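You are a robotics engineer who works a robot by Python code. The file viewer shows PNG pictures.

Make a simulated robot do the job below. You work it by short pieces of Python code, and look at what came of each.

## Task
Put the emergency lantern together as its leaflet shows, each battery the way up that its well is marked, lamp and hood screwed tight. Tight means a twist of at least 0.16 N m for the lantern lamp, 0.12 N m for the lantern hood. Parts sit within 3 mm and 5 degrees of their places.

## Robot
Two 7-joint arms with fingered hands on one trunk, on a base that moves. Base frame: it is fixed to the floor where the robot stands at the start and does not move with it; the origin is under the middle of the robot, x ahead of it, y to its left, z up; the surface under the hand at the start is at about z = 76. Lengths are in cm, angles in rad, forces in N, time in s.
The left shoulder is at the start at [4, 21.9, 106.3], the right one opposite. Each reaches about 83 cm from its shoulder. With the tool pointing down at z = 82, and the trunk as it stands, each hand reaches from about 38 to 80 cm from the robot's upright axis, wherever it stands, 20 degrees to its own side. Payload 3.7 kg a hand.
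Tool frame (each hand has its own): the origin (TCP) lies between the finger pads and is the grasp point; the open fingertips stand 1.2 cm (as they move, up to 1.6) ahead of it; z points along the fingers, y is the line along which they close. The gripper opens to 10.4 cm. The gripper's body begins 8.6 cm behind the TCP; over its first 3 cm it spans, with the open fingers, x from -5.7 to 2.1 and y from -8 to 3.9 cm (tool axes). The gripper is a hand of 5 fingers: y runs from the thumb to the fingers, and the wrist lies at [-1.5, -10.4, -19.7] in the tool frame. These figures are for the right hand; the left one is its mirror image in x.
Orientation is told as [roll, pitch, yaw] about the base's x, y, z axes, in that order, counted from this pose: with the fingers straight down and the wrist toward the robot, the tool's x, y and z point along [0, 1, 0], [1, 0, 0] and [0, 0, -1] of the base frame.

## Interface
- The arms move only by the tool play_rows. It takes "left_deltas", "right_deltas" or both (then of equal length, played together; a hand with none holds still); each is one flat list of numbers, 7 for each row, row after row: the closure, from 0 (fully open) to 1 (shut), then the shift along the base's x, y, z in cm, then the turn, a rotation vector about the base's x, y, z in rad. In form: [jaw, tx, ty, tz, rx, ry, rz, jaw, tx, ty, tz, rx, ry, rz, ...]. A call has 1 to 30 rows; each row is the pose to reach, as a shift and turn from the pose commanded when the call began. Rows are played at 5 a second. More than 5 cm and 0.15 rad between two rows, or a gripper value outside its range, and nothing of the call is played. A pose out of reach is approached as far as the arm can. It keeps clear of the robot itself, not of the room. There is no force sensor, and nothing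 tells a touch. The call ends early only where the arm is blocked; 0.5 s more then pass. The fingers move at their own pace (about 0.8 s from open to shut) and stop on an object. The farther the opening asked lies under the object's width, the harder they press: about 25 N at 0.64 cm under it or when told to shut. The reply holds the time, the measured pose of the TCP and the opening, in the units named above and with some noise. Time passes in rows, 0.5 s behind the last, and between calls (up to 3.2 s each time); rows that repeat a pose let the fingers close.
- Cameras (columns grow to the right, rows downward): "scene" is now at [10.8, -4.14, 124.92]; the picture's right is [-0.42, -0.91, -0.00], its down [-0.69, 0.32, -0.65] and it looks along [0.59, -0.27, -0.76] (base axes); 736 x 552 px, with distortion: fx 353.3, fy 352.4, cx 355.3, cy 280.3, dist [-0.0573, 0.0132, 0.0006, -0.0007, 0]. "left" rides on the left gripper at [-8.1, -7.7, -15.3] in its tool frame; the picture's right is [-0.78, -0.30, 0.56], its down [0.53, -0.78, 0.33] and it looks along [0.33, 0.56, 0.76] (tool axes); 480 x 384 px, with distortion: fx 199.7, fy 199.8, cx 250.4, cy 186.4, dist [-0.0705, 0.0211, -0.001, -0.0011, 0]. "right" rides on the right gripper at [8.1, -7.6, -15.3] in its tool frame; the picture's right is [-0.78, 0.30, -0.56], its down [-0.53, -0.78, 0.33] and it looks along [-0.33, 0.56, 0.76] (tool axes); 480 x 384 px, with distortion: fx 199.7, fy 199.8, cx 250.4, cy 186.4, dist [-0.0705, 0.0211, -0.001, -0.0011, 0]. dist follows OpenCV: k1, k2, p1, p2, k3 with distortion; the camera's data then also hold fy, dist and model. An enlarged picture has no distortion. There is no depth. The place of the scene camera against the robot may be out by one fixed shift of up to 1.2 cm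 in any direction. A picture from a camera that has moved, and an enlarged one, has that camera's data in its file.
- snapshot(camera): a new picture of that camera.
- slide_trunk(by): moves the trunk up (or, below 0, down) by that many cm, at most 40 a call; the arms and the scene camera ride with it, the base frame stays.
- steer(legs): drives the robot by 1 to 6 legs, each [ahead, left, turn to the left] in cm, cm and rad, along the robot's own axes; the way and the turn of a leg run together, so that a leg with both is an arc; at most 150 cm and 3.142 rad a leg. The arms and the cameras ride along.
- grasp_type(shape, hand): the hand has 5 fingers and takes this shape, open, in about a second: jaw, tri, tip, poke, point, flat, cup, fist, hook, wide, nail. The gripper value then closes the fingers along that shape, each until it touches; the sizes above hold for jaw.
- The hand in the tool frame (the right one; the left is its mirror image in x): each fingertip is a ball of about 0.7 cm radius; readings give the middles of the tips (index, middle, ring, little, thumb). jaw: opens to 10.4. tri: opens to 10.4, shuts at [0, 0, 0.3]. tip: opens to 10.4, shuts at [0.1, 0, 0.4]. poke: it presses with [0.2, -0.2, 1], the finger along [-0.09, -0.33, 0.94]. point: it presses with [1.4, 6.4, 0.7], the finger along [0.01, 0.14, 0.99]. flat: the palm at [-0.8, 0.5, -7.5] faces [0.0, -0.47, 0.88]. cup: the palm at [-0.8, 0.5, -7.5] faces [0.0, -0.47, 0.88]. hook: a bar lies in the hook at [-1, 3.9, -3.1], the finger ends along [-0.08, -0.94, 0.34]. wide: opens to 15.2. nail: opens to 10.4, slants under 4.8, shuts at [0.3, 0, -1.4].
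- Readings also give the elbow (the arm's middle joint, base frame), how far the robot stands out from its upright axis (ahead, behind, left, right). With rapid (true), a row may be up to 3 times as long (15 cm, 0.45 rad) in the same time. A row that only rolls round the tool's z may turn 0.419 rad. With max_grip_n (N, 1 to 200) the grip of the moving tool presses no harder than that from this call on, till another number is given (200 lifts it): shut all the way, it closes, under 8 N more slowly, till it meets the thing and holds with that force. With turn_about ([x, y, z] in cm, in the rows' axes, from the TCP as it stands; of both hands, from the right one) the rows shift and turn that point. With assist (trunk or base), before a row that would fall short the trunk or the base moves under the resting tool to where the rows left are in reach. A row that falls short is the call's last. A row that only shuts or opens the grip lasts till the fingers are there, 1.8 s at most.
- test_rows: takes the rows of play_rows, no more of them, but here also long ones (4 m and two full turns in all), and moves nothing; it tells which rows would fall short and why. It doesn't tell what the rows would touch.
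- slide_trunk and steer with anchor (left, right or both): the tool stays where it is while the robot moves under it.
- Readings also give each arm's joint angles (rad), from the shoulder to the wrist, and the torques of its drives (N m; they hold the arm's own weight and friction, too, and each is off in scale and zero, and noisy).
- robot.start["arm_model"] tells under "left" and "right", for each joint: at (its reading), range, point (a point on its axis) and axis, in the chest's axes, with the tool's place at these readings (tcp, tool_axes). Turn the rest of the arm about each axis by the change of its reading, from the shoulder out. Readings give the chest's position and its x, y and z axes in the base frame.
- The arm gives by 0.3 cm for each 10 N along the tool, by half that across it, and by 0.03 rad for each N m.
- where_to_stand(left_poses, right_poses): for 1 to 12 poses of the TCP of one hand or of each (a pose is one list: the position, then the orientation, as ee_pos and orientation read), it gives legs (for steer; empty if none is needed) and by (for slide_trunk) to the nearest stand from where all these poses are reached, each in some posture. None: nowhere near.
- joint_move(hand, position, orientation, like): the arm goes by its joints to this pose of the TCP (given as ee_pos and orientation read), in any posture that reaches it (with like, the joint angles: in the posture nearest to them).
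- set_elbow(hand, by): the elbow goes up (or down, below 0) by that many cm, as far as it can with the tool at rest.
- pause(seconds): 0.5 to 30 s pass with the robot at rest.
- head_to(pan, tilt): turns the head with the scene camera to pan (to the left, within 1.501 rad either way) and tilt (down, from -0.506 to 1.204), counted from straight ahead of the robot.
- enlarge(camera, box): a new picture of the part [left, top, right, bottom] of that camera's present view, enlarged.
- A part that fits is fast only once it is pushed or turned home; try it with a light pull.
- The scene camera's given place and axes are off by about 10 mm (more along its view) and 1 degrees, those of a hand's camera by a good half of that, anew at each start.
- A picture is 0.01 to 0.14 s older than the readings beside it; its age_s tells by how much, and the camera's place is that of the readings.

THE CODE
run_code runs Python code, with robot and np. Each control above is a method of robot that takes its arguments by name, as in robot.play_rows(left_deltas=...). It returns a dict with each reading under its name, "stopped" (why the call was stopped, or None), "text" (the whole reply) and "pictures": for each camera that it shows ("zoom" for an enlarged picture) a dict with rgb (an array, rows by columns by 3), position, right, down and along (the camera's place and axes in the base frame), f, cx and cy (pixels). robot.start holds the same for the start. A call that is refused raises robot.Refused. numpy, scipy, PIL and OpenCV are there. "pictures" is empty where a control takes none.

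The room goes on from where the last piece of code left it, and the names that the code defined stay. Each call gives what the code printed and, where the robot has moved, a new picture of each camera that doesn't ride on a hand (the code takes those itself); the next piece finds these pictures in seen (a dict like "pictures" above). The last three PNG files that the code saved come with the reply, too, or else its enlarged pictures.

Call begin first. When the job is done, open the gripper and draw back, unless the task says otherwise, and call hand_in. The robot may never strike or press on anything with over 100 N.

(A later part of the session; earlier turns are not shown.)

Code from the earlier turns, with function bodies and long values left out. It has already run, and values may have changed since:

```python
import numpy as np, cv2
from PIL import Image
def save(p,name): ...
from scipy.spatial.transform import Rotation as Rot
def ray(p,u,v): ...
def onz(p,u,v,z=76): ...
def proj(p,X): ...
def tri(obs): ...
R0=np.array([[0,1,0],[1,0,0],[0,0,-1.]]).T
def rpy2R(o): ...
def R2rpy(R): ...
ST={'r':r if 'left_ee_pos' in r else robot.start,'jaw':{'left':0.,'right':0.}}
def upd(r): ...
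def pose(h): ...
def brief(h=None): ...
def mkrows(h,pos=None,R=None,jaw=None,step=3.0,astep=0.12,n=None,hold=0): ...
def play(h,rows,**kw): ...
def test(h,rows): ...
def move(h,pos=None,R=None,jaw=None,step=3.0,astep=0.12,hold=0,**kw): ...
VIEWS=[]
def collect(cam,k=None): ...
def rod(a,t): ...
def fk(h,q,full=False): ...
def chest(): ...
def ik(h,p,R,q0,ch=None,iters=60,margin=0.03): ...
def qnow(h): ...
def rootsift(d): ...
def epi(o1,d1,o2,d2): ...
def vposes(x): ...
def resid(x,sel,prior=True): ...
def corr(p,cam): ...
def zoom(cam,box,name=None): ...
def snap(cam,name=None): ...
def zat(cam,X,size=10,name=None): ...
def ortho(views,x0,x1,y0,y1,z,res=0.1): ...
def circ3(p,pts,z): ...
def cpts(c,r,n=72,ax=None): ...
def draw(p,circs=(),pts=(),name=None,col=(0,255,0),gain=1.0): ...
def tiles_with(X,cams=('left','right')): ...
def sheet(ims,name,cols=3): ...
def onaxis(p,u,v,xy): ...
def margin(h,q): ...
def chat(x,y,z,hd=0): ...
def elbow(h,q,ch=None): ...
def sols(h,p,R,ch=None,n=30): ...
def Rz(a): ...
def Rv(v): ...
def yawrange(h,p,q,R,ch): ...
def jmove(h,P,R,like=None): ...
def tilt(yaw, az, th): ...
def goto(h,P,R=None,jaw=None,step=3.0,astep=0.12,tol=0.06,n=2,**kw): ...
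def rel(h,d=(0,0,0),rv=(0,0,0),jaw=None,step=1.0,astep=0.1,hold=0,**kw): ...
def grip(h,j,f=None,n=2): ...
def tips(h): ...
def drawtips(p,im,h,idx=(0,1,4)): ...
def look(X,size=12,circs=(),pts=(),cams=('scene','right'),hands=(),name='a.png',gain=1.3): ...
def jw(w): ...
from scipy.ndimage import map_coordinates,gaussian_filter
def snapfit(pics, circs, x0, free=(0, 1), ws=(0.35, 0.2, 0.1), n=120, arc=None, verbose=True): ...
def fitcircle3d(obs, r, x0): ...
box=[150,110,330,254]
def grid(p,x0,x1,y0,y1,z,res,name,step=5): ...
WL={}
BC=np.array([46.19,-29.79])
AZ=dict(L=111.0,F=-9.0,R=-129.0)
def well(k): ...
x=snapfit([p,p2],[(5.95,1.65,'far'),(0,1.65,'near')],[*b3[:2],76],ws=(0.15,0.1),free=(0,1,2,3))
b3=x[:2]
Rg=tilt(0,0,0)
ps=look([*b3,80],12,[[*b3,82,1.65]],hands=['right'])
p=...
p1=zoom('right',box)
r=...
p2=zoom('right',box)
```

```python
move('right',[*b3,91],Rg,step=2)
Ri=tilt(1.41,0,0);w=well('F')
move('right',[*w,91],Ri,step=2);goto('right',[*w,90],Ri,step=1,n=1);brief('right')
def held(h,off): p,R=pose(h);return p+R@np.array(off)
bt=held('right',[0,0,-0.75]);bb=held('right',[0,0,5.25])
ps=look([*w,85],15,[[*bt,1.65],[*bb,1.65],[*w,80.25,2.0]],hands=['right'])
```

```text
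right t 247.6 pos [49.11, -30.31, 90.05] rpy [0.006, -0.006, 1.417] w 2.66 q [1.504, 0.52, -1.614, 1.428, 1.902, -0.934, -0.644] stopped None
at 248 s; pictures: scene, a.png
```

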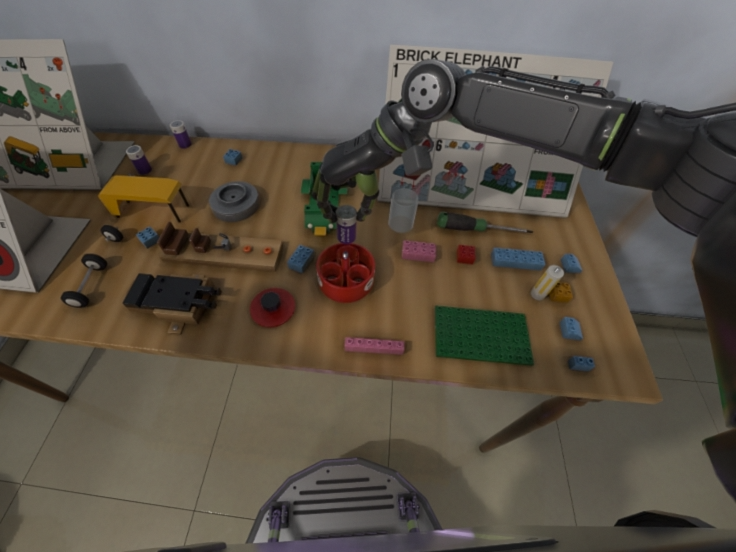

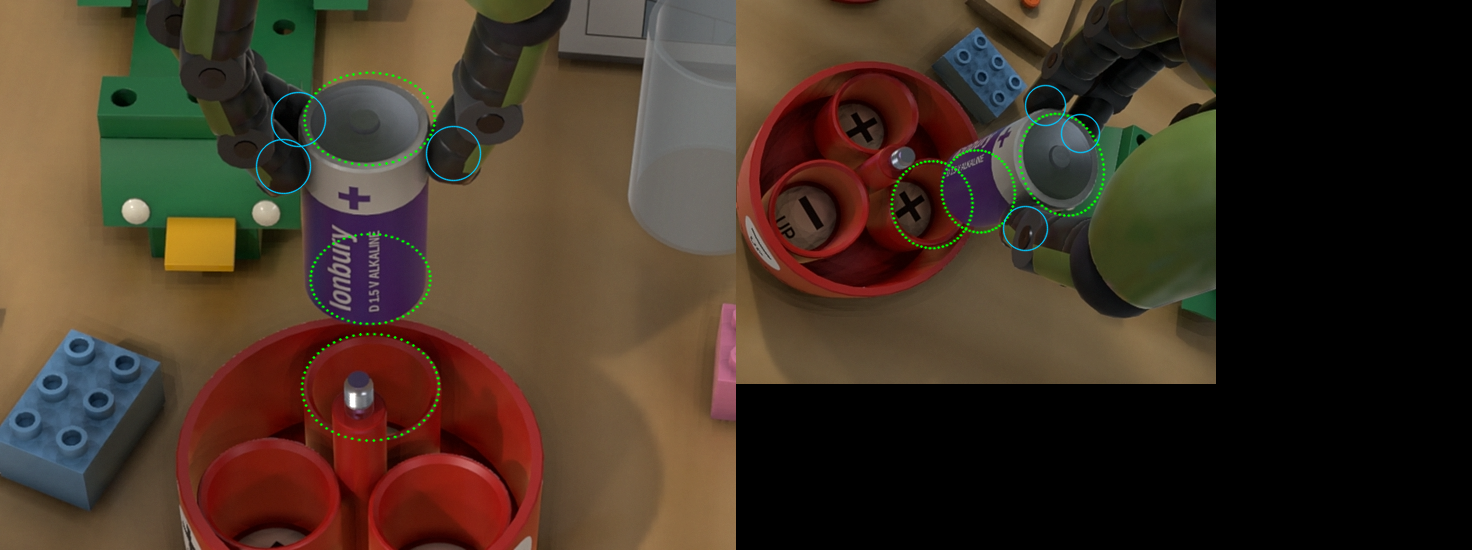

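```python
pp=[ps['scene'],ps['right']]
BATC=[(5.95,1.63,'far'),(0.03,1.63,'near'),(6.0,1.35,'all')]
x=snapfit(pp,BATC,[*(bb+[0,0.13,0]),0,0,0],free=(0,1,2,4,5),ws=(0.15,0.1,0.07))
def inhand(h,x):
    p,R=pose(h);ax=np.array([x[4],x[5],1.]);ax/=np.linalg.norm(ax);return R.T@(x[:3]-p),R.T@ax
off,axh=inhand('right',x);print(off,axh)
for q in pp: snapfit([q],[(4.55,5.2,'far')],[*BC,76],ws=(0.15,0.1))
ax=np.array([x[4],x[5],1.])
sheet([draw(q,[[*x[:3],1.63,ax],[*(x[:3]+ax*5.95),1.63,ax],[*(x[:3]+ax*6),1.35,ax]],gain=1.3) for q in pp],'b.png')
def place(h,X,off,R,**kw): return goto(h,np.array(X)-R@off,R,**kw)
place('right',[*w,84.5],off,Ri,step=1,n=1);place('right',[*w,80.9],off,Ri,step=0.8,n=0);brief('right')
bb=held('right',off);print(bb,w)
ps=look([*w,83],13,[[*(bb+[0,0,5.95]),1.65],[*bb,1.65],[*w,80.25,2.0]],hands=['right'])
```

```text
fit [ 48.98 -30.12  84.83   0.    -0.02  -0.01] n 468 med 0.009
[0.13 0.14 5.22] [ 0.02 -0.01 -1.  ]
fit [ 46.22 -29.8   76.     0.     0.     0.  ] n 53 med 0.007
fit [ 46.07 -29.65  76.     0.     0.     0.  ] n 47 med 0.007
right t 250.5 pos [48.89, -30.38, 86.09] rpy [-0.001, 0.007, 1.409] w 2.61 q [1.436, 0.515, -1.63, 1.415, 1.848, -0.883, -0.654] stopped None
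[ 48.79 -30.26  80.87] [ 48.96 -30.23]
at 250 s; pictures: scene, b.png, a.png
```

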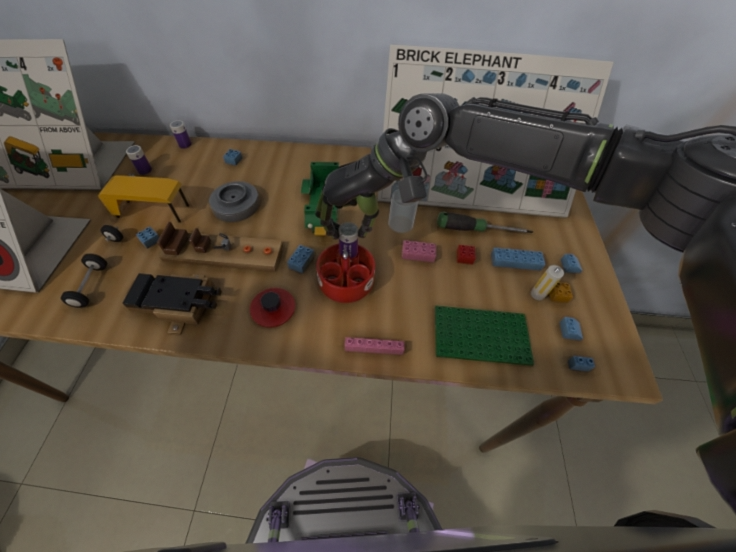

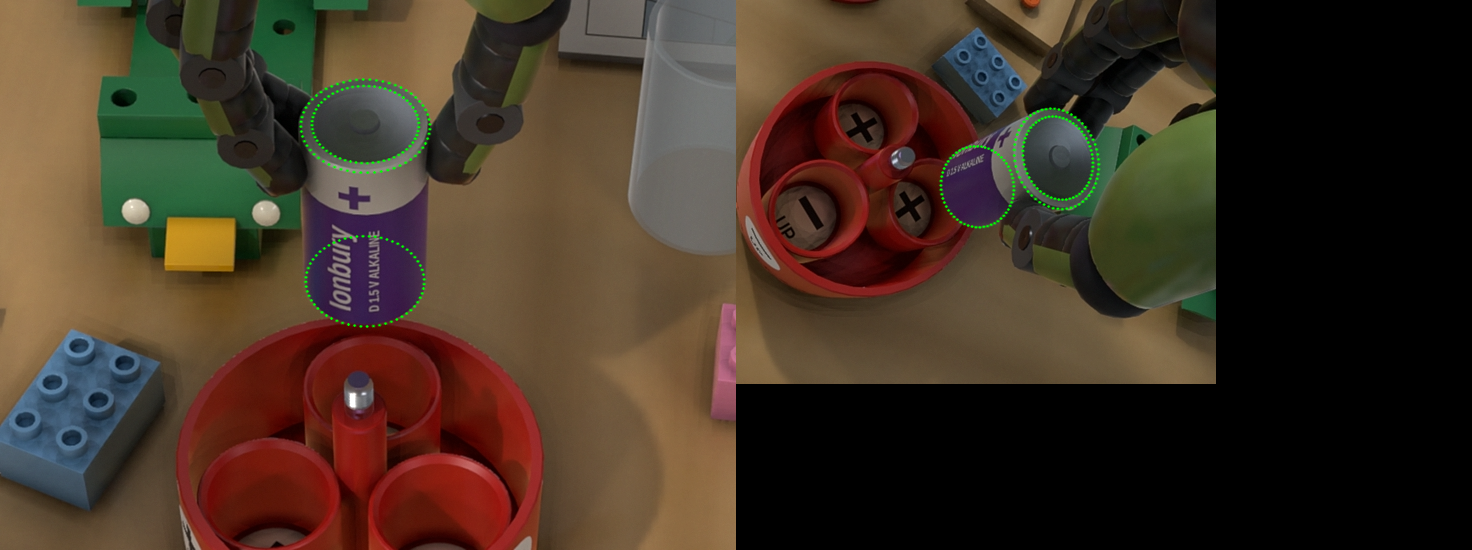

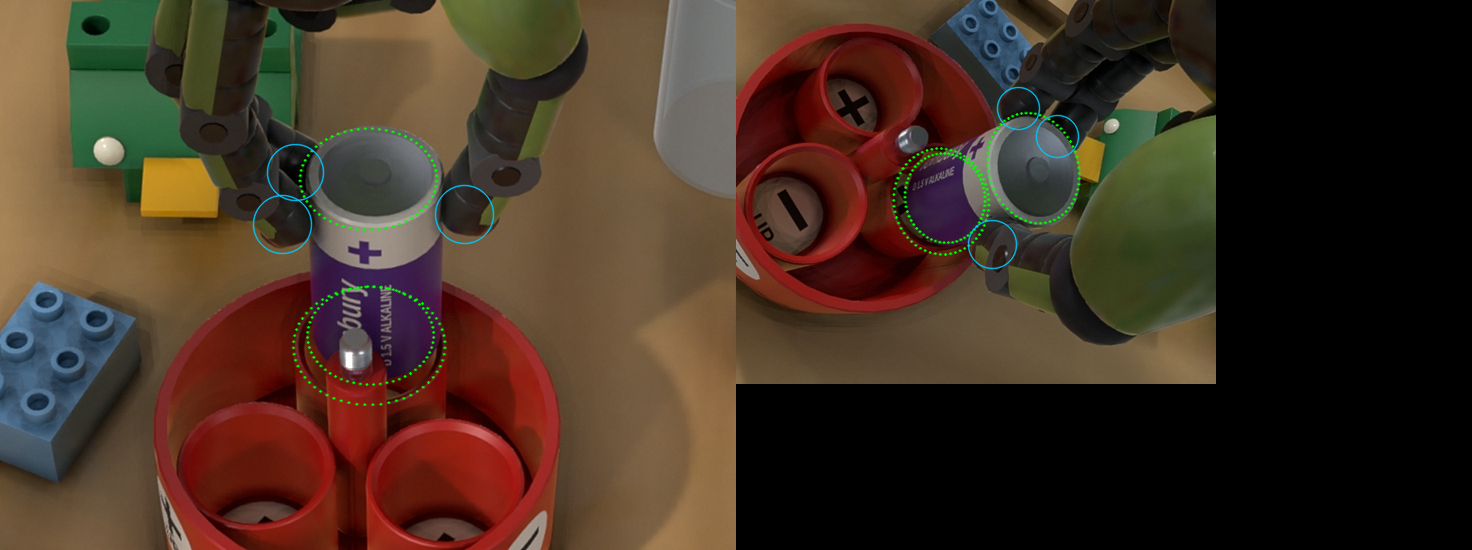

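```python
def align(q,circs=[(4.55,5.2,'far')],ref=None,verbose=False):
    ref=np.r_[BC,76] if ref is None else ref
    x=snapfit([q],circs,ref,ws=(0.2,0.12,0.07),verbose=verbose);q=dict(q);q['position']=q['position']-np.r_[x[:2]-ref[:2],0];q['e']=x[:2]-ref[:2];return q
def batcheck(h,off,w,name='a.png',circs=None,size=13):
    bb=held(h,off);X=[*((w+BC)/2),bb[2]+1.5]
    pp=[align(zat(c,X,size)) for c in ('scene',h)];print([q['e'] for q in pp])
    x=snapfit(pp,circs or BATC,[*bb,0,0,0],free=(0,1,2,4,5),ws=(0.2,0.12,0.07));ax=np.array([x[4],x[5],1.])
    sheet([draw(q,[[*x[:3],1.63,ax],[*(x[:3]+ax*5.95),1.63,ax],[*w,80.25,2.0],[*BC,80.55,5.2]],gain=1.4) for q in pp],name)
    print('foot err',x[:2]-w,'top err',x[:2]+ax[:2]*6-w,'z',x[2]);return x
x=batcheck('right',off,w)
```

```text
[array([ 0.05, -0.  ]), array([0.13, 0.01])]
fit [ 48.66 -30.42  81.08   0.    -0.01  -0.01] n 466 med 0.017
foot err [-0.29 -0.2 ] top err [-0.36 -0.23] z 81.08143130226378
at 250 s; pictures: a.png
```

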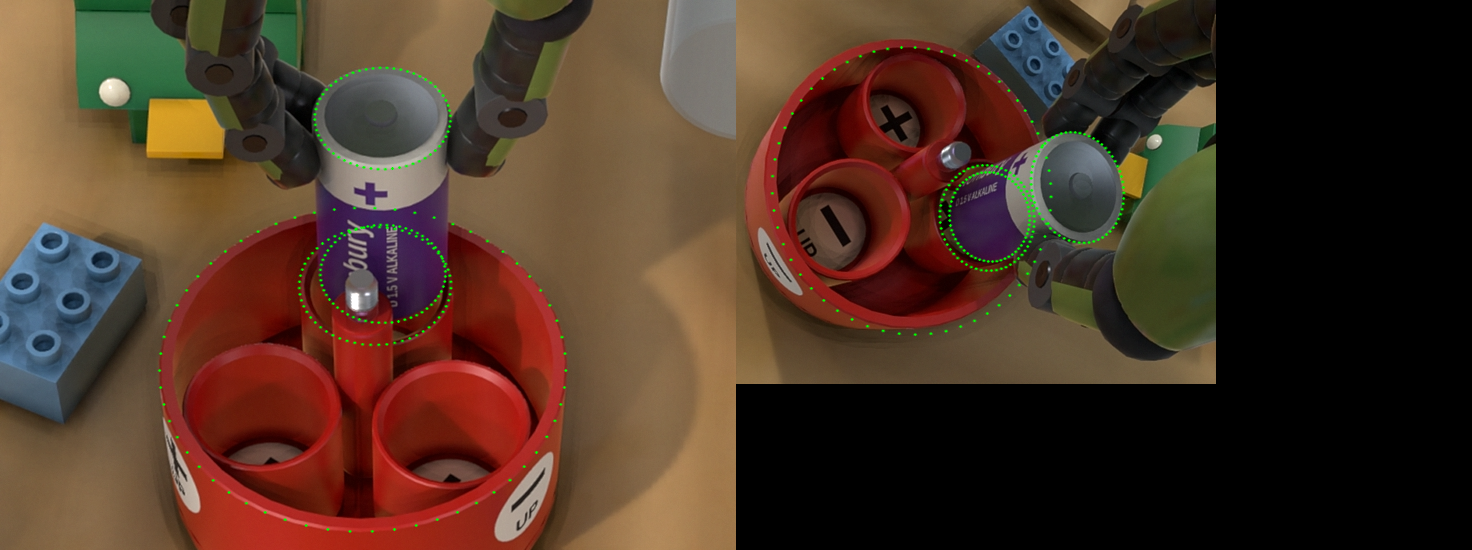

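```python
def gradim(p):
    if 'G' not in p:
        im=gaussian_filter(np.sqrt(np.asarray(p['rgb']).astype(float)*64),(0.9,0.9,0));gy,gx=np.gradient(im,axis=(0,1))
        p['G']=np.stack([(gx*gx).sum(2),(gx*gy).sum(2),(gy*gy).sum(2)],0)
    return p['G']
def pj(p,X):
    X=X-p['position'];d=X@p['along'];return np.stack([X@p['right']/d*p['f']+p['cx'],X@p['down']/d*p['f']+p['cy']],-1)
def model(circs,p,c0,n=90):
    Pn=[];Tn=[]
    for c in circs:
        m=max(24,int(n*np.sqrt(c[1]/3)));a=np.linspace(0,2*np.pi,m,endpoint=False);U=np.c_[np.cos(a),np.sin(a),0*a];T=np.c_[-np.sin(a),np.cos(a),0*a]
        o=np.r_[c[3],0] if len(c)>3 else np.zeros(3)
        v=p['position']-c0-o;hd=np.linalg.norm(v[:2]);f=U[:,:2]@v[:2]/hd;lim=c[1]/hd
        ok={'all':f>-2,'near':f>lim,'far':f<lim}[c[2]]
        Pn.append((U*c[1]+[0,0,c[0]]+o)[ok]);Tn.append(T[ok])
    return np.vstack(Pn),np.vstack(Tn)
def escore(p,mod,x):
    R=Rv([-x[4],x[3],0]) if len(x)>3 else np.eye(3);Pw=mod[0]@R.T+x[:3]
    uv=pj(p,Pw);t=pj(p,Pw+0.01*mod[1]@R.T)-uv;t/=np.linalg.norm(t,axis=1,keepdims=True);nx,ny=t[:,1],-t[:,0]
    G=gradim(p);g=[map_coordinates(G[k],[uv[:,1],uv[:,0]],order=1) for k in range(3)]
    e=np.sqrt(np.maximum(g[0]*nx*nx+2*g[1]*nx*ny+g[2]*ny*ny,0));return np.mean(e/(e+4))
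from scipy.optimize import minimize
def efit(pics,circs,x0,free=(0,1),span=0.4,st=0.05,zs=(0,),verbose=True):
    x=np.zeros(5);x[:len(x0)]=x0;free=list(free);mods=[model(circs,p,x[:3]) for p in pics]
    f=lambda xx:np.mean([escore(p,m,xx) for p,m in zip(pics,mods)])
    g=np.arange(-span,span+1e-6,st) if span>0 else [0]
    c=[x+[a,b,dz,0,0] for a in g for b in g for dz in zs];sc=np.array([f(k) for k in c]);x=c[int(sc.argmax())].copy()
    S=np.array([1,1,1,0.2,0.2])[free]
    def cost(y): xx=x.copy();xx[free]+=y*S;return -f(xx)
    s=minimize(cost,np.zeros(len(free)),method='Nelder-Mead',options=dict(initial_simplex=np.vstack([np.zeros(len(free)),0.05*np.eye(len(free))]),xatol=0.003,fatol=1e-5,maxfev=600));x[free]+=s.x*S
    if verbose: print('efit',' '.join('%.3f'%a for a in x),'score %.3f'%-s.fun)
    return x
def radial(p,c,r0,r1,mode='all'):
    rs=np.arange(r0,r1,0.025);s=np.array([escore(p,model([(0,r,mode)],p,np.array(c)),np.array(c,float)) for r in rs]);return [(round(float(rs[i]),2),round(float(s[i]),2)) for i in range(1,len(s)-1) if s[i]>s[i-1] and s[i]>s[i+1] and s[i]>0.25]
p=zat('scene',[*BC,81],13);x=snapfit([p],[(4.55,5.2,'far')],[*BC,76],ws=(0.15,0.1))
print(radial(p,[*x[:2],80.55],4.5,5.5),radial(p,[*(well('R')+x[:2]-BC),80.25],1.5,2.3),radial(p,[*(well('L')+x[:2]-BC),80.25],1.5,2.3))
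def basemodel(empty='LFR'): return [(4.55,5.2,'far'),(4.55,4.88,'all'),(0.03,5.2,'near')]+[(4.25,2.0,'all',well(k)-BC) for k in empty]
p2=zat('right',[*BC,81],14)
for q in (p,p2): efit([q],basemodel('LR'),[*BC,76]);efit([q],basemodel('LR'),[*BC,76],free=(0,1,2))
```

```text
fit [ 46.22 -29.78  76.     0.     0.     0.  ] n 51 med 0.006
[(4.85, 0.5), (5.2, 0.55)] [(1.6, 0.35), (1.97, 0.65), (2.25, 0.3)] [(1.65, 0.34), (1.97, 0.59), (2.02, 0.59)]
efit 46.248 -29.782 76.000 0.000 0.000 score 0.542
efit 46.351 -29.782 75.859 0.000 0.000 score 0.551
efit 46.028 -29.594 76.000 0.000 0.000 score 0.588
efit 46.008 -29.623 76.098 0.000 0.000 score 0.597
at 250 s; pictures: 567_zoom.png, 569_zoom.png
```

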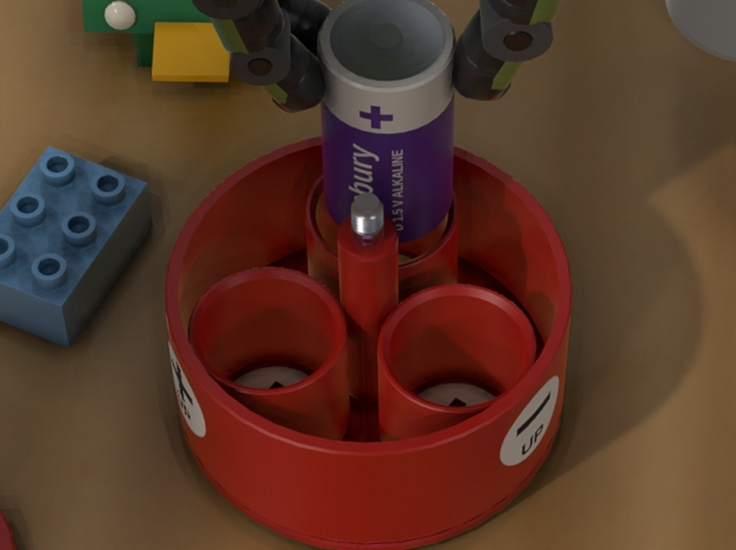

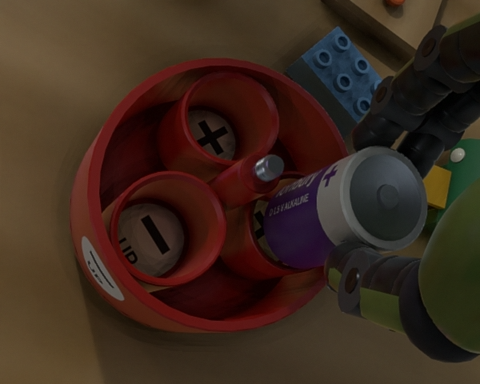

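```python
EMPTY='LFR'
def basemodel(empty=None): return [(4.55,5.2,'far'),(4.55,4.86,'all'),(0.03,5.2,'near')]+[(4.25,1.99,'all',well(k)-BC) for k in (EMPTY if empty is None else empty)]
def align(q,circs=None,ref=None,span=0.4):
    ref=np.r_[BC,76] if ref is None else np.array(ref,float)
    x=efit([q],circs or basemodel(),ref,verbose=False,span=span);q=dict(q);q['position']=q['position']-np.r_[x[:2]-ref[:2],0];q['e']=x[:2]-ref[:2];return q
def batcheck(h,off,w,name='a.png',circs=None,size=14,cams=None):
    bb=held(h,off);X=[*((w+2*BC)/3),bb[2]+1.0]
    pp=[align(zat(c,X,size)) for c in (cams or ('scene',h))];print([q['e'] for q in pp])
    x=efit(pp,circs or BATC,bb-np.r_[pp[-1]['e'],0],free=(0,1,2,3,4),span=0.3,zs=(-0.15,0,0.15));ax=np.array([x[3],x[4],1.])
    sheet([draw(q,[[*x[:3],1.63,ax],[*(x[:3]+ax*5.95),1.63,ax],[*w,80.25,2.0],[*BC,80.55,5.2]],gain=1.4) for q in pp],name)
    print('foot err',x[:2]-w,'top err',x[:2]+ax[:2]*6-w,'z',x[2]);return x
x=batcheck('right',off,w)
```

```text
[array([ 0.06, -0.01]), array([-0.17,  0.19])]
efit 48.807 -30.435 80.943 -0.010 0.003 score 0.496
foot err [-0.15 -0.21] top err [-0.21 -0.19] z 80.94273326826463
at 250 s; pictures: a.png
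```

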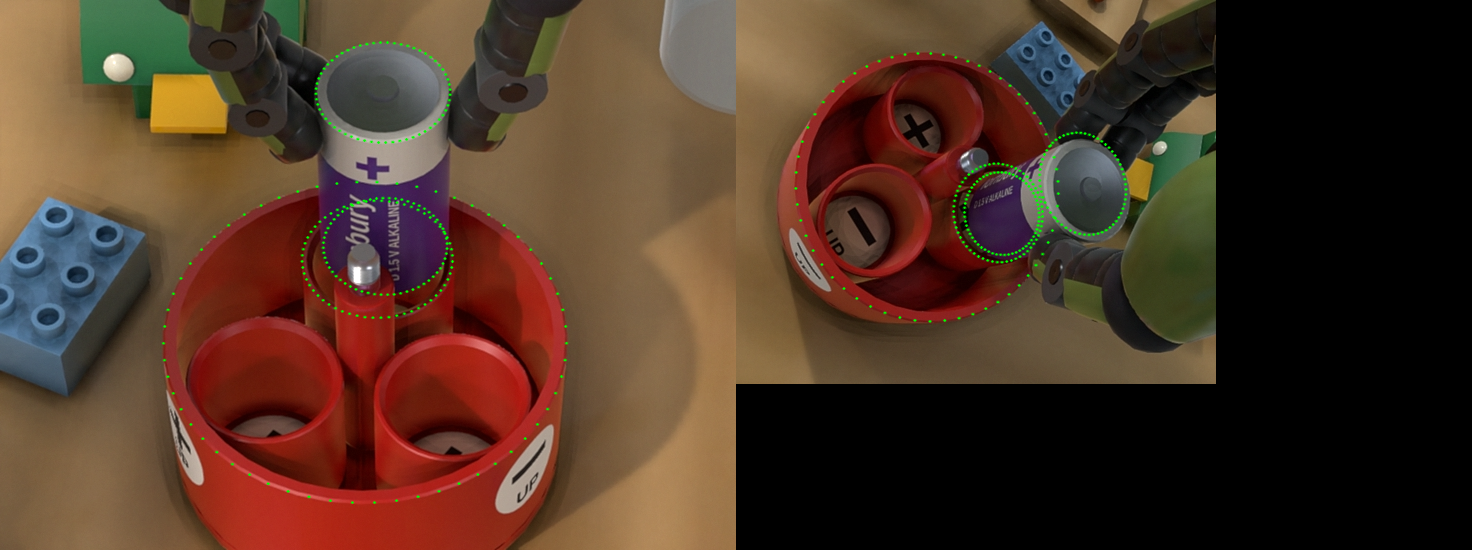

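```python
p3=zoom('right',box);sheet([draw(p1,gain=1.6),draw(p3,gain=1.6)],'b.png')
print(ST['r']['right_fingertips'],ST['r']['right_gripper_width'])
bb=held('right',off);print(bb)
for c in ('scene','right'):
    q=zat(c,[*w,83],14);print(c,q['position'],q['age_s'])
    efit([q],basemodel('LR'),[*BC,76]);efit([q],BATC,bb,span=0.5);efit([q],BATC[:1]+BATC[2:],bb,span=0.5);efit([q],BATC[1:2],bb,span=0.3)
r=robot.snapshot(camera='right');q=r['pictures']['right'];p,R=pose('right');print(R.T@(q['position']-p),R.T@q['along'],R.T@q['right'])
```

```text
[[0.82, 2.14, 0.38], [-0.9, 2.06, 0.38], [-2.43, -0.53, -6.36], [-3.66, -0.56, -6.97], [0.06, -2.24, 0.36]] 2.61
[ 48.79 -30.26  80.87]
scene [  8.12 -28.8  130.56] 0.017
efit 46.255 -29.792 76.000 0.000 0.000 score 0.457
efit 48.884 -30.430 80.868 0.000 0.000 score 0.537
efit 48.885 -30.431 80.868 0.000 0.000 score 0.542
efit 48.907 -30.448 80.868 0.000 0.000 score 0.525
right [ 39.9  -36.41 101.58] 0.048
efit 46.013 -29.598 76.000 0.000 0.000 score 0.569
efit 48.839 -30.367 80.868 0.000 0.000 score 0.683
efit 48.839 -30.365 80.868 0.000 0.000 score 0.687
efit 48.851 -30.382 80.868 0.000 0.000 score 0.673
[  8.02  -7.75 -15.39] [-0.33  0.56  0.76] [-0.78  0.29 -0.56]
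at 250 s; pictures: b.png
```

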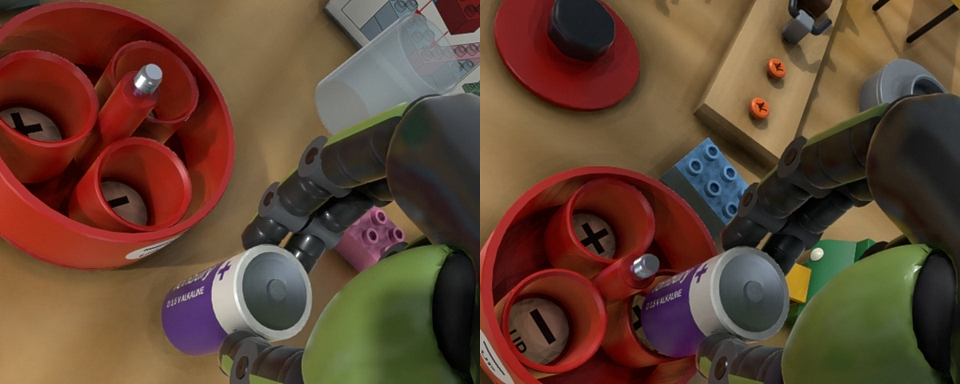

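```python
q=zat('right',[42,-18,76],14);x=efit([q],[(0.3,4.0,'all')],[40.75,-16.52,76],span=0.8)
qs=zat('scene',[42,-18,76],14);xs=efit([qs],[(0.3,4.0,'all')],[40.75,-16.52,76],span=0.8)
q2=zat('right',[*BC,80],12)
cs=lambda c:[[*c,80.55,5.2],[*c,80.55,4.86],[*c,76,5.2]]+[[*(well(k)-BC+c),80.25,1.99] for k in 'LR']
im=draw(q2,cs(BC),[[*BC,83.9]],gain=1.7);im2=draw(q2,cs(np.array([46.01,-29.6])),[[46.01,-29.6,83.9]],gain=1.7)
sheet([cv2.resize(im,None,fx=1.5,fy=1.5),cv2.resize(im2,None,fx=1.5,fy=1.5)],'a.png')
c,Rc=chest();pf,Rf=fk('right',qnow('right'));print(Rc@pf+c,R2rpy(Rc@Rf),pose('right')[0])
r=robot.snapshot(camera='right');q=r['pictures']['right']
Cn=np.array([[-0.78,0.30,-0.56],[-0.53,-0.78,0.33],[-0.33,0.56,0.76]]).T
for V in VIEWS:
    if V['cam']=='right':
        R=rpy2R(V['r']['right_orientation']);print(R.T@(V['pos']-np.array(V['r']['right_ee_pos'])),np.round(Rot.from_matrix(R.T@V['R']).as_rotvec()*100,2))
```

```text
efit 40.618 -16.248 76.000 0.000 0.000 score 0.613
efit 40.800 -16.441 76.000 0.000 0.000 score 0.578
[ 48.87 -30.38  86.22] [-0.    0.01  1.41] [ 48.89 -30.38  86.09]
[  8.09  -7.63 -15.39] [-67.66  66.96 250.88]
[  7.97  -7.88 -15.32] [-67.19  67.56 250.56]
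[  8.03  -7.78 -15.18] [-67.35  67.18 250.71]
[  8.13  -7.76 -15.35] [-67.32  66.86 250.77]
[  8.23  -7.51 -15.28] [-67.22  67.07 250.76]
[  7.92  -7.58 -15.2 ] [-67.48  67.2  250.69]
[  8.35  -7.6  -15.35] [-67.34  66.94 250.75]
at 250 s; pictures: a.png
```

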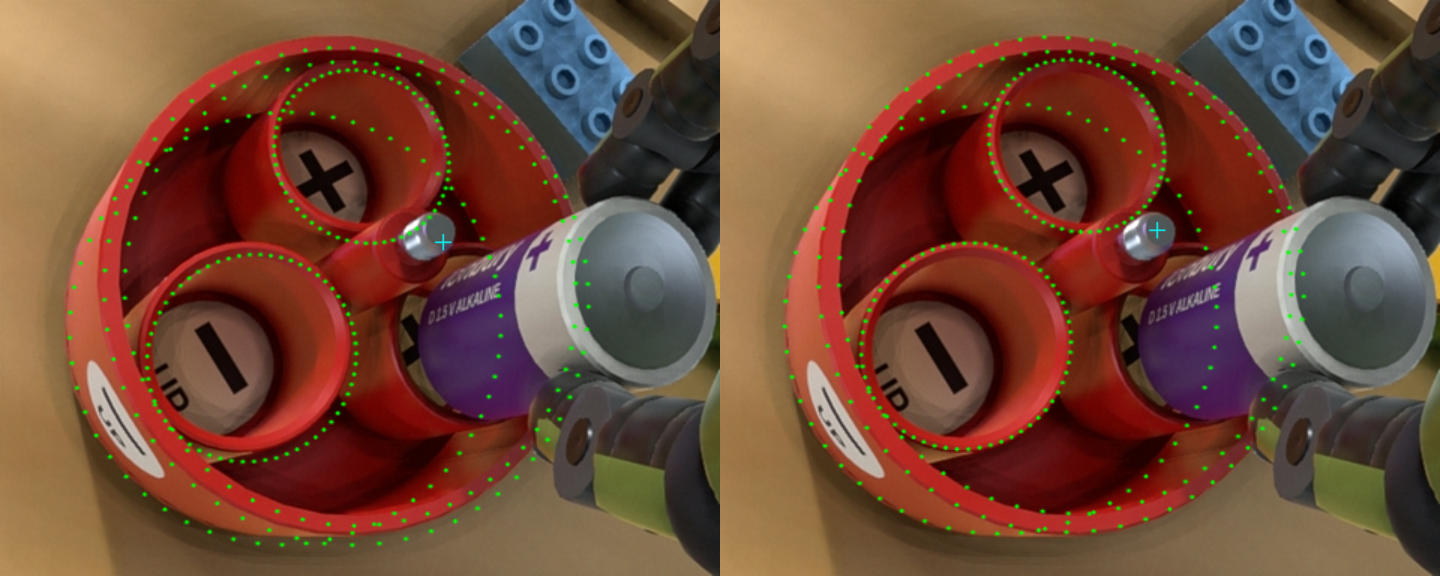

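```python
XH={}
for h in ('left','right'):
    ts=[];Rs_=[]
    for V in VIEWS:
        if V['cam']==h:
            R=rpy2R(V['r'][h+'_orientation']);ts.append(R.T@(V['pos']-np.array(V['r'][h+'_ee_pos'])));Rs_.append(R.T@V['R'])
    XH[h]=(np.mean(ts,0),Rot.from_matrix(np.array(Rs_)).mean().as_matrix());print(h,XH[h][0],np.std(ts,0))
def tpose(h):
    q=robot.snapshot(camera=h)['pictures'][h];Rc=Rot.from_matrix(np.array([q['right'],q['down'],q['along']]).T).as_matrix()
    R=Rc@XH[h][1].T;return np.array(q['position'])-R@XH[h][0],R
print(tpose('right')[0],R2rpy(tpose('right')[1]))
Rl=tilt(-1.2,-1.2,0.6);Pl=[48,-10,92]
print(test('left',mkrows('left',Pl,Rl))[:300])
q,ok=ik('left',Pl,Rl,qnow('left'));print(q,ok)
for q in sols('left',Pl,Rl)[:8]: print(q,round(margin('left',q),2),elbow('left',q))
```

```text
left [ -8.12  -7.63 -15.22] [0.07 0.05 0.04]
right [  8.1   -7.68 -15.3 ] [0.14 0.12 0.07]
[ 48.97 -30.46  86.19] [-0.    0.01  1.41]
left hand would fall short: row 7, 8, 9, 10, 11, 12, 13, 14 (row 7: joint 7 at its end (1 is at the shoulder); short by 0.6 cm and 0.017 rad; another posture of the arm reaches the last pose; with assist the robot looks for a place from which the rows are in reach)
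left fingertips at the last pose, 
[ 1.91  0.9  -2.49  1.62 -2.6  -0.66 -2.21] True
[ 0.92  1.03 -1.04  1.62 -0.78  0.74  1.89] 0.9 [ 15.77  21.52 104.07]
[ 1.19  1.07 -1.42  1.62 -0.49  0.65  1.7 ] 0.9 [ 16.69  22.22 108.09]
[ 0.82  0.99 -0.9   1.62 -0.88  0.79  1.96] 0.9 [ 15.46  20.97 102.38]
[ 1.24  1.08 -1.49  1.62 -0.44  0.63  1.66] 0.9 [ 16.87  22.27 108.78]
[ 1.43  1.07 -1.76  1.62 -0.22  0.6   1.5 ] 0.81 [ 17.64  22.21 111.41]
[ 0.83  1.   -0.92  1.62  2.27 -0.78 -1.19] 0.59 [ 15.49  21.05 102.58]
[ 0.48  0.34  0.09  1.62  1.45 -1.51 -0.96] 0.5 [16.44  6.12 88.68]
[ 0.48  0.3   0.14  1.62  1.4  -1.56 -0.97] 0.45 [16.78  4.81 88.37]
at 250 s; pictures: scene
```

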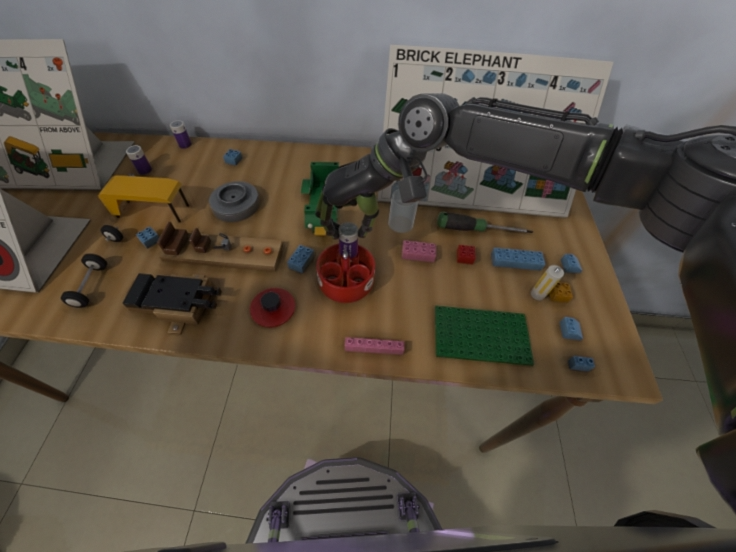

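```python
rel('right',[0.1,0.15,4.5],step=1)
P=[44,0,118];Rl0=tilt(-0.3,0,0)
print(test('left',mkrows('left',[42,3,122],R0))[:100])
move('left',[42,3,122],R0)
q0=qnow('left');qf=q0+np.array([0,0,0,0,np.pi,0,np.pi]);qf[5]*=-1
q,ok=ik('left',P,Rl0,qf);print(q0,q,ok)
c,Rc=chest()
for s in np.linspace(0,1,7):
    pp,RR,PP,_=fk('left',q0+(q-q0)*s,True);print(pp+c,PP[3]+c,PP[5]+c)
qq=q.copy()
for s in np.linspace(0,1,6):
    qq,ok=ik('left',np.array(P)+(np.array(Pl)-P)*s,Rv(Rot.from_matrix(Rl@Rl0.T).as_rotvec()*s)@Rl0,qq);print(qq,ok)
```

```text
every row is in reach
left fingertips at the last pose, as now bent (base frame): [[47.6, 2.1, 121.8
[ 2.28  1.06 -1.53  1.76 -1.52  1.65 -2.44] [ 2.15  1.06 -1.53  1.77  1.68 -1.46  0.46] True
[ 41.92   3.01 122.34] [ 14.14  21.9  125.72] [ 31.37   4.61 142.  ]
[ 39.86 -12.59 129.41] [ 14.37  21.91 125.43] [ 31.92   4.59 141.33]
[ 38.84 -16.59 144.14] [ 14.59  21.92 125.13] [ 32.45   4.57 140.65]
[ 45.34  -8.83 152.94] [ 14.8   21.93 124.83] [ 32.96   4.54 139.96]
[ 54.16   0.38 146.66] [ 15.    21.94 124.53] [ 33.46   4.52 139.26]
[ 54.83   2.81 130.71] [ 15.2   21.95 124.22] [ 33.95   4.5  138.55]
[ 44.    -0.03 118.13] [ 15.4   21.96 123.91] [ 34.41   4.47 137.83]
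[ 2.15  1.06 -1.53  1.77  1.68 -1.46  0.46] True
[ 2.    1.17 -1.53  1.9   1.69 -1.19  0.32] True
[ 1.83  1.24 -1.55  1.95  1.73 -0.9   0.1 ] True
[ 1.64  1.25 -1.57  1.92  1.91 -0.65 -0.28] True
[ 1.38  1.2  -1.49  1.81  2.28 -0.55 -0.87] True
[ 1.11  1.07 -1.33  1.62  2.58 -0.66 -1.4 ] True
at 254 s; pictures: scene
```

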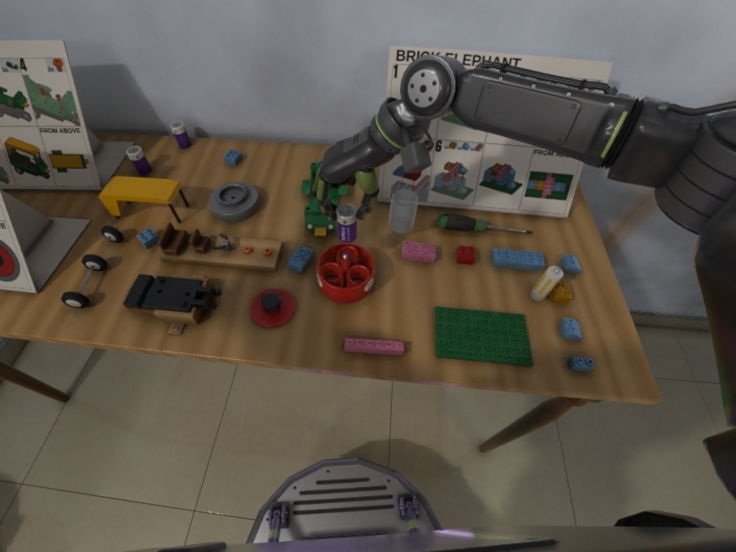

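```python
try:
    r=jmove('left',P,Rl0,q);brief('left')
    t=test('left',mkrows('left',Pl,Rl));print(t[:200])
    if t.startswith('every'): move('left',Pl,Rl);brief('left')
except robot.Refused as e: print('refused',e)
snap('left','a.png');
```

```text
left t 259.4 pos [44.11, -0.03, 118.07] rpy [-0.001, 0.002, -0.304] w 10.21 q [2.098, 1.061, -1.454, 1.763, 1.669, -1.496, 0.452] stopped None
every row is in reach
left fingertips at the last pose, as now bent (base frame): [[49.0, -14.9, 95.0], [50.6, -14.4, 94.9], [48.9, -5.6, 96.1], [49.8, -4.7, 96.6], [46.1, -5.5, 88.4]]
left t 261.9 pos [47.69, -9.96, 91.82] rpy [-0.004, -0.607, -1.194] w 10.21 q [1.051, 1.079, -1.25, 1.635, 2.541, -0.675, -1.372] stopped None
at 262 s; pictures: scene, a.png
```

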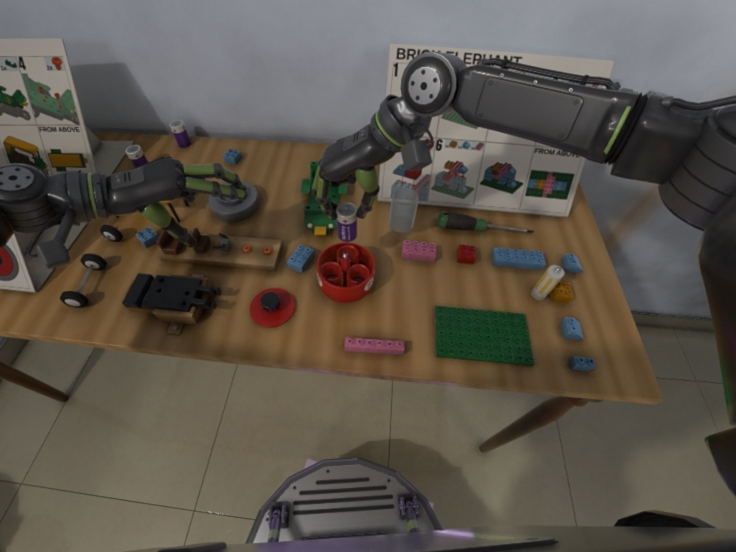

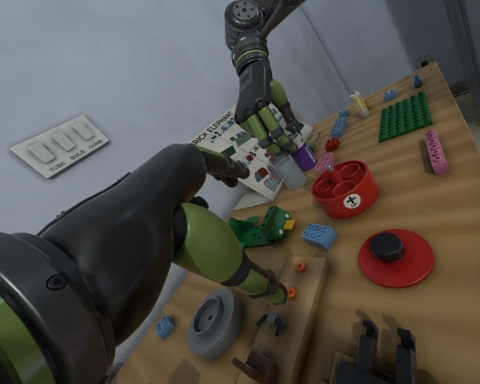

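```python
pose_read=pose
def pose(h): return tpose(h)
rel('right',[0,0,-4.0],step=1);upd(robot.pause(seconds=0.5))
def batcheck(h,off,w,name='a.png',circs=None,size=14,cams=('scene','right','left'),zs=(-0.45,-0.3,-0.15,0,0.15,0.3)):
    bb=held(h,off);X=[*((w+2*BC)/3),bb[2]+0.5]
    pp=[align(zat(c,X,size)) for c in cams];print('cam shifts',[q['e'] for q in pp],'pred',bb)
    x=efit(pp,circs or BATC,bb-np.r_[pp[cams.index(h)]['e'],0],free=(0,1,2,3,4),span=0.3,st=0.075,zs=zs);ax=np.array([x[3],x[4],1.])
    sheet([draw(q,[[*x[:3],1.63,ax],[*(x[:3]+ax*5.95),1.63,ax],[*w,80.25,2.0],[*BC,80.55,5.2]],gain=1.4) for q in pp],name)
    print('foot err',x[:2]-w,'top err',x[:2]+ax[:2]*6-w,'z',x[2]);return x
x=batcheck('right',off,w)
```

```text
cam shifts [array([ 0.06, -0.01]), array([-0.15,  0.2 ]), array([ 0.01, -0.64])] pred [ 48.9  -30.14  81.49]
efit 49.075 -30.350 80.975 0.012 0.025 score 0.525
foot err [ 0.12 -0.12] top err [0.19 0.03] z 80.97503672813838
at 264 s; pictures: scene
```

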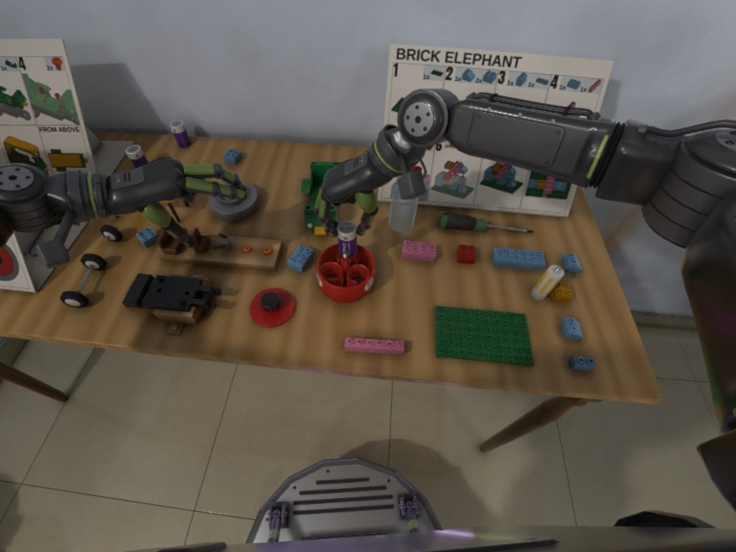

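View /workdir/runs/start0/a.png

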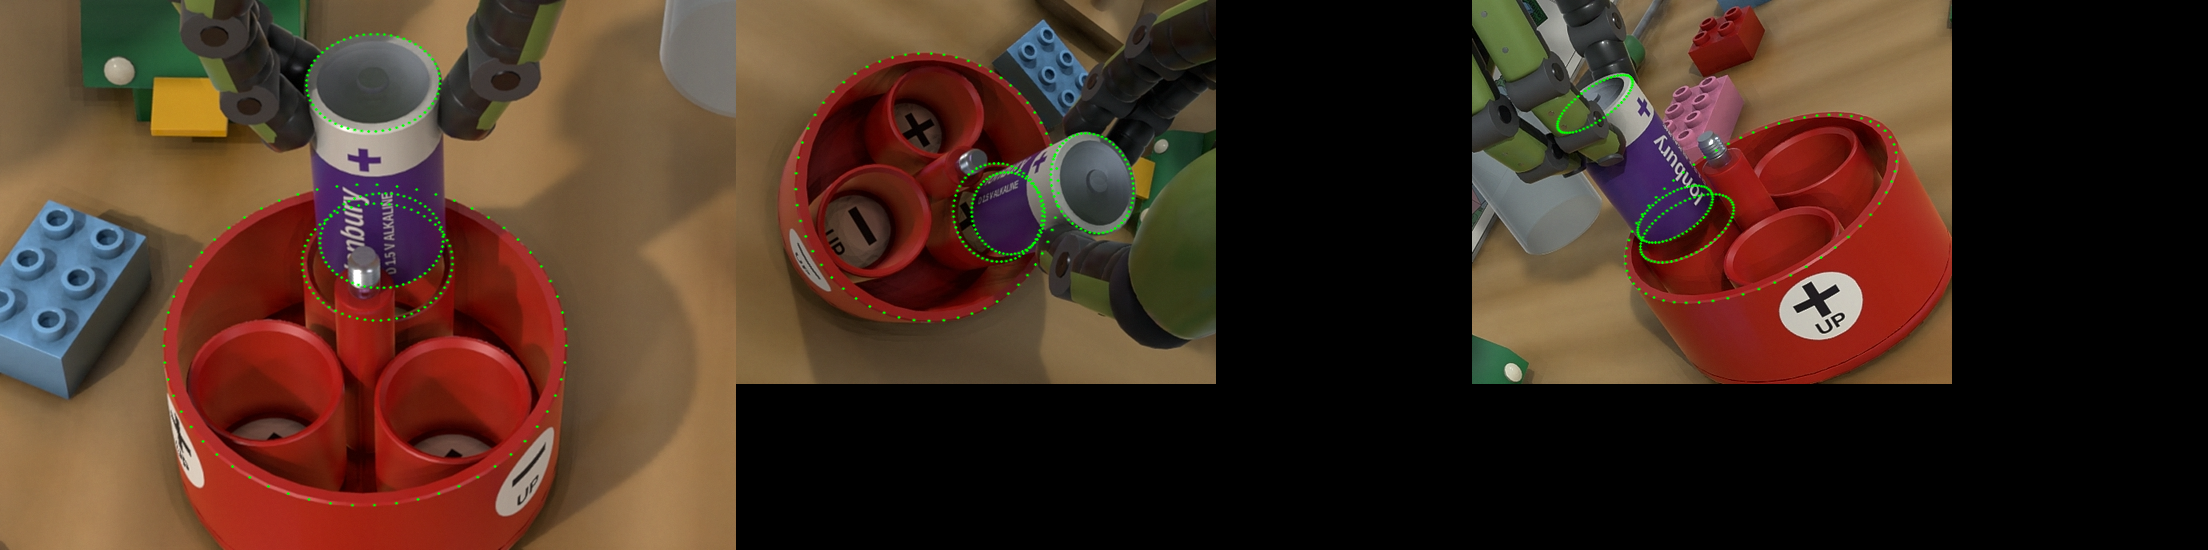

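```python
def sheet(ims,name,cols=3):
    rows=[ims[i:i+cols] for i in range(0,len(ims),cols)]
    W=max(sum(i.shape[1] for i in r) for r in rows);H=sum(max(i.shape[0] for i in r) for r in rows)
    S=np.zeros((H,W,3),np.uint8);y=0
    for r in rows:
        x=0
        for i in r: S[y:y+i.shape[0],x:x+i.shape[1]]=i;x+=i.shape[1]
        y+=max(i.shape[0] for i in r)
    Image.fromarray(S).save(name)
def ihand(h,x):
    p,R=pose(h);return R.T@(x[:3]-p)
off=ihand('right',x);print(off)
rel('right',[-0.14,0.08,0]);rel('right',[0,0,-1.7],step=0.35);brief('right')
x=batcheck('right',off,w,zs=(-0.15,0,0.15,0.4))
pp=[align(zat(c,[*w,84],12)) for c in ('scene','right','left')]
sheet([drawtips(q,draw(q,gain=1.4),'right') for q in pp],'b.png')
```

```text
[-0.08 -0.03  5.74]
right t 265.9 pos [48.85, -30.18, 84.99] rpy [-0.002, 0.007, 1.41] w 2.72 q [1.421, 0.508, -1.639, 1.41, 1.838, -0.864, -0.658] stopped None
cam shifts [array([0.05, 0.  ]), array([-0.1 ,  0.16]), array([ 0.02, -0.63])] pred [ 49.04 -30.37  79.3 ]
efit 49.149 -30.324 79.314 -0.015 0.018 score 0.491
foot err [ 0.19 -0.1 ] top err [0.1  0.01] z 79.31374367164007
at 266 s; pictures: scene, a.png, b.png
```

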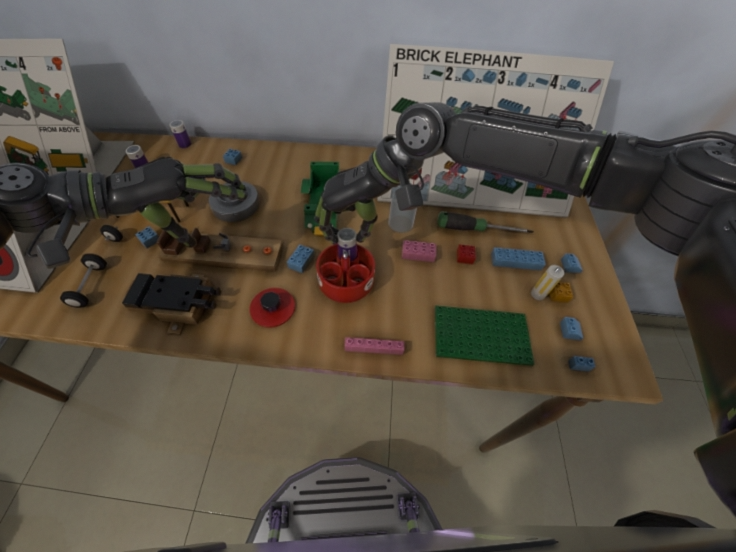

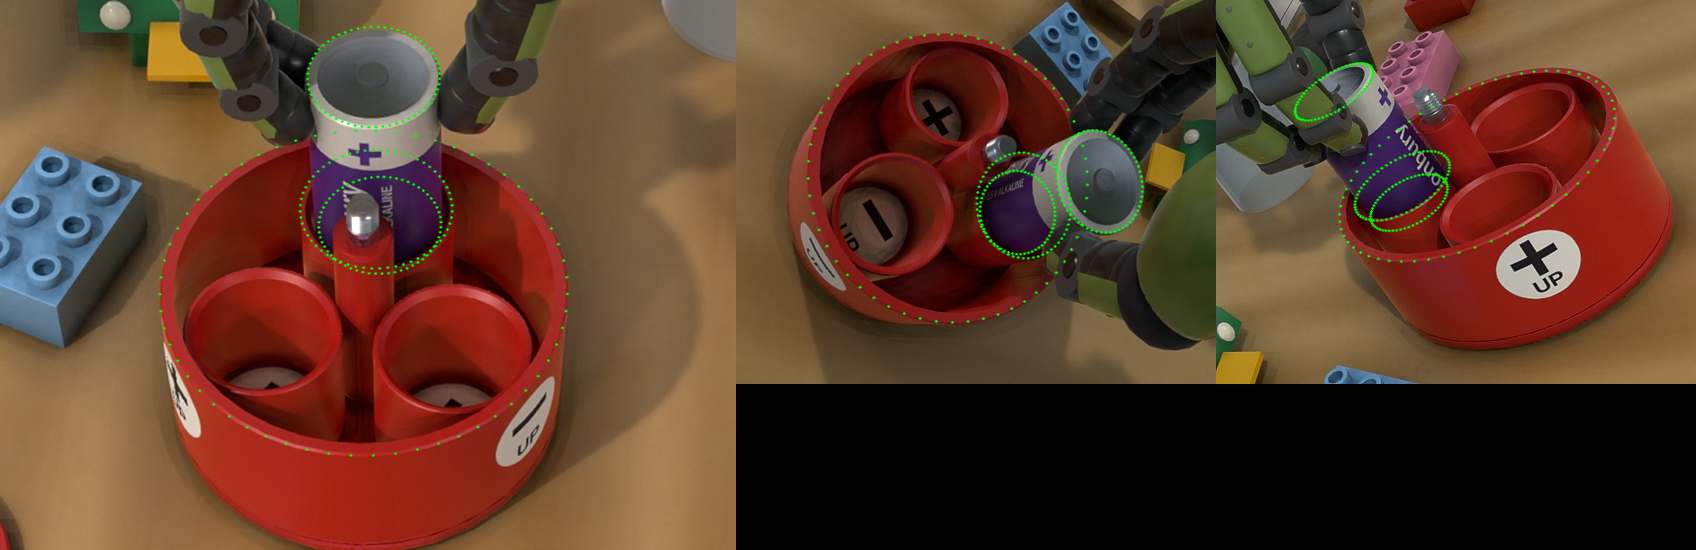

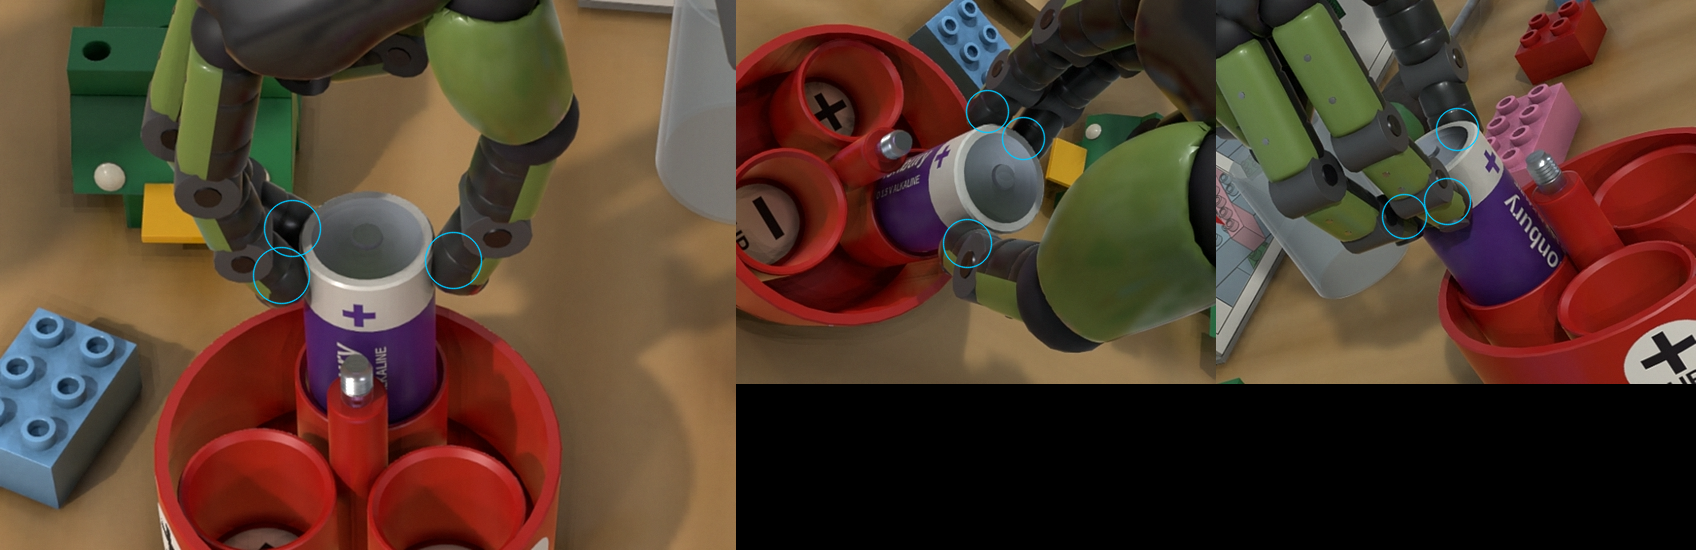

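```python
rel('right',[-0.08,0,-2.65],step=0.45);brief('right')
r=grip('right',jw(4.3));rel('right',[0,0,6],step=1.5)
EMPTY='LR'
pp=[align(zat(c,[*BC,81],14)) for c in ('scene','right','left')];print([q['e'] for q in pp])
x=efit(pp,[BATC[0],BATC[2]],[*w,76.4],free=(0,1,2),span=0.15,zs=np.arange(-0.4,0.7,0.1));print(x[:2]-w)
sheet([draw(q,[[*(x[:3]+[0,0,5.95]),1.63]],gain=1.4) for q in pp],'a.png')
```

```text
right t 267.6 pos [48.69, -30.16, 82.42] rpy [-0.002, 0.007, 1.41] w 2.6 q [1.381, 0.49, -1.662, 1.379, 1.834, -0.822, -0.689] stopped None
[array([0.09, 0.06]), array([-0.01,  0.22]), array([ 0.06, -0.6 ])]
efit 48.929 -30.260 76.418 0.000 0.000 score 0.635
[-0.03 -0.03]
at 270 s; pictures: scene, a.png
```

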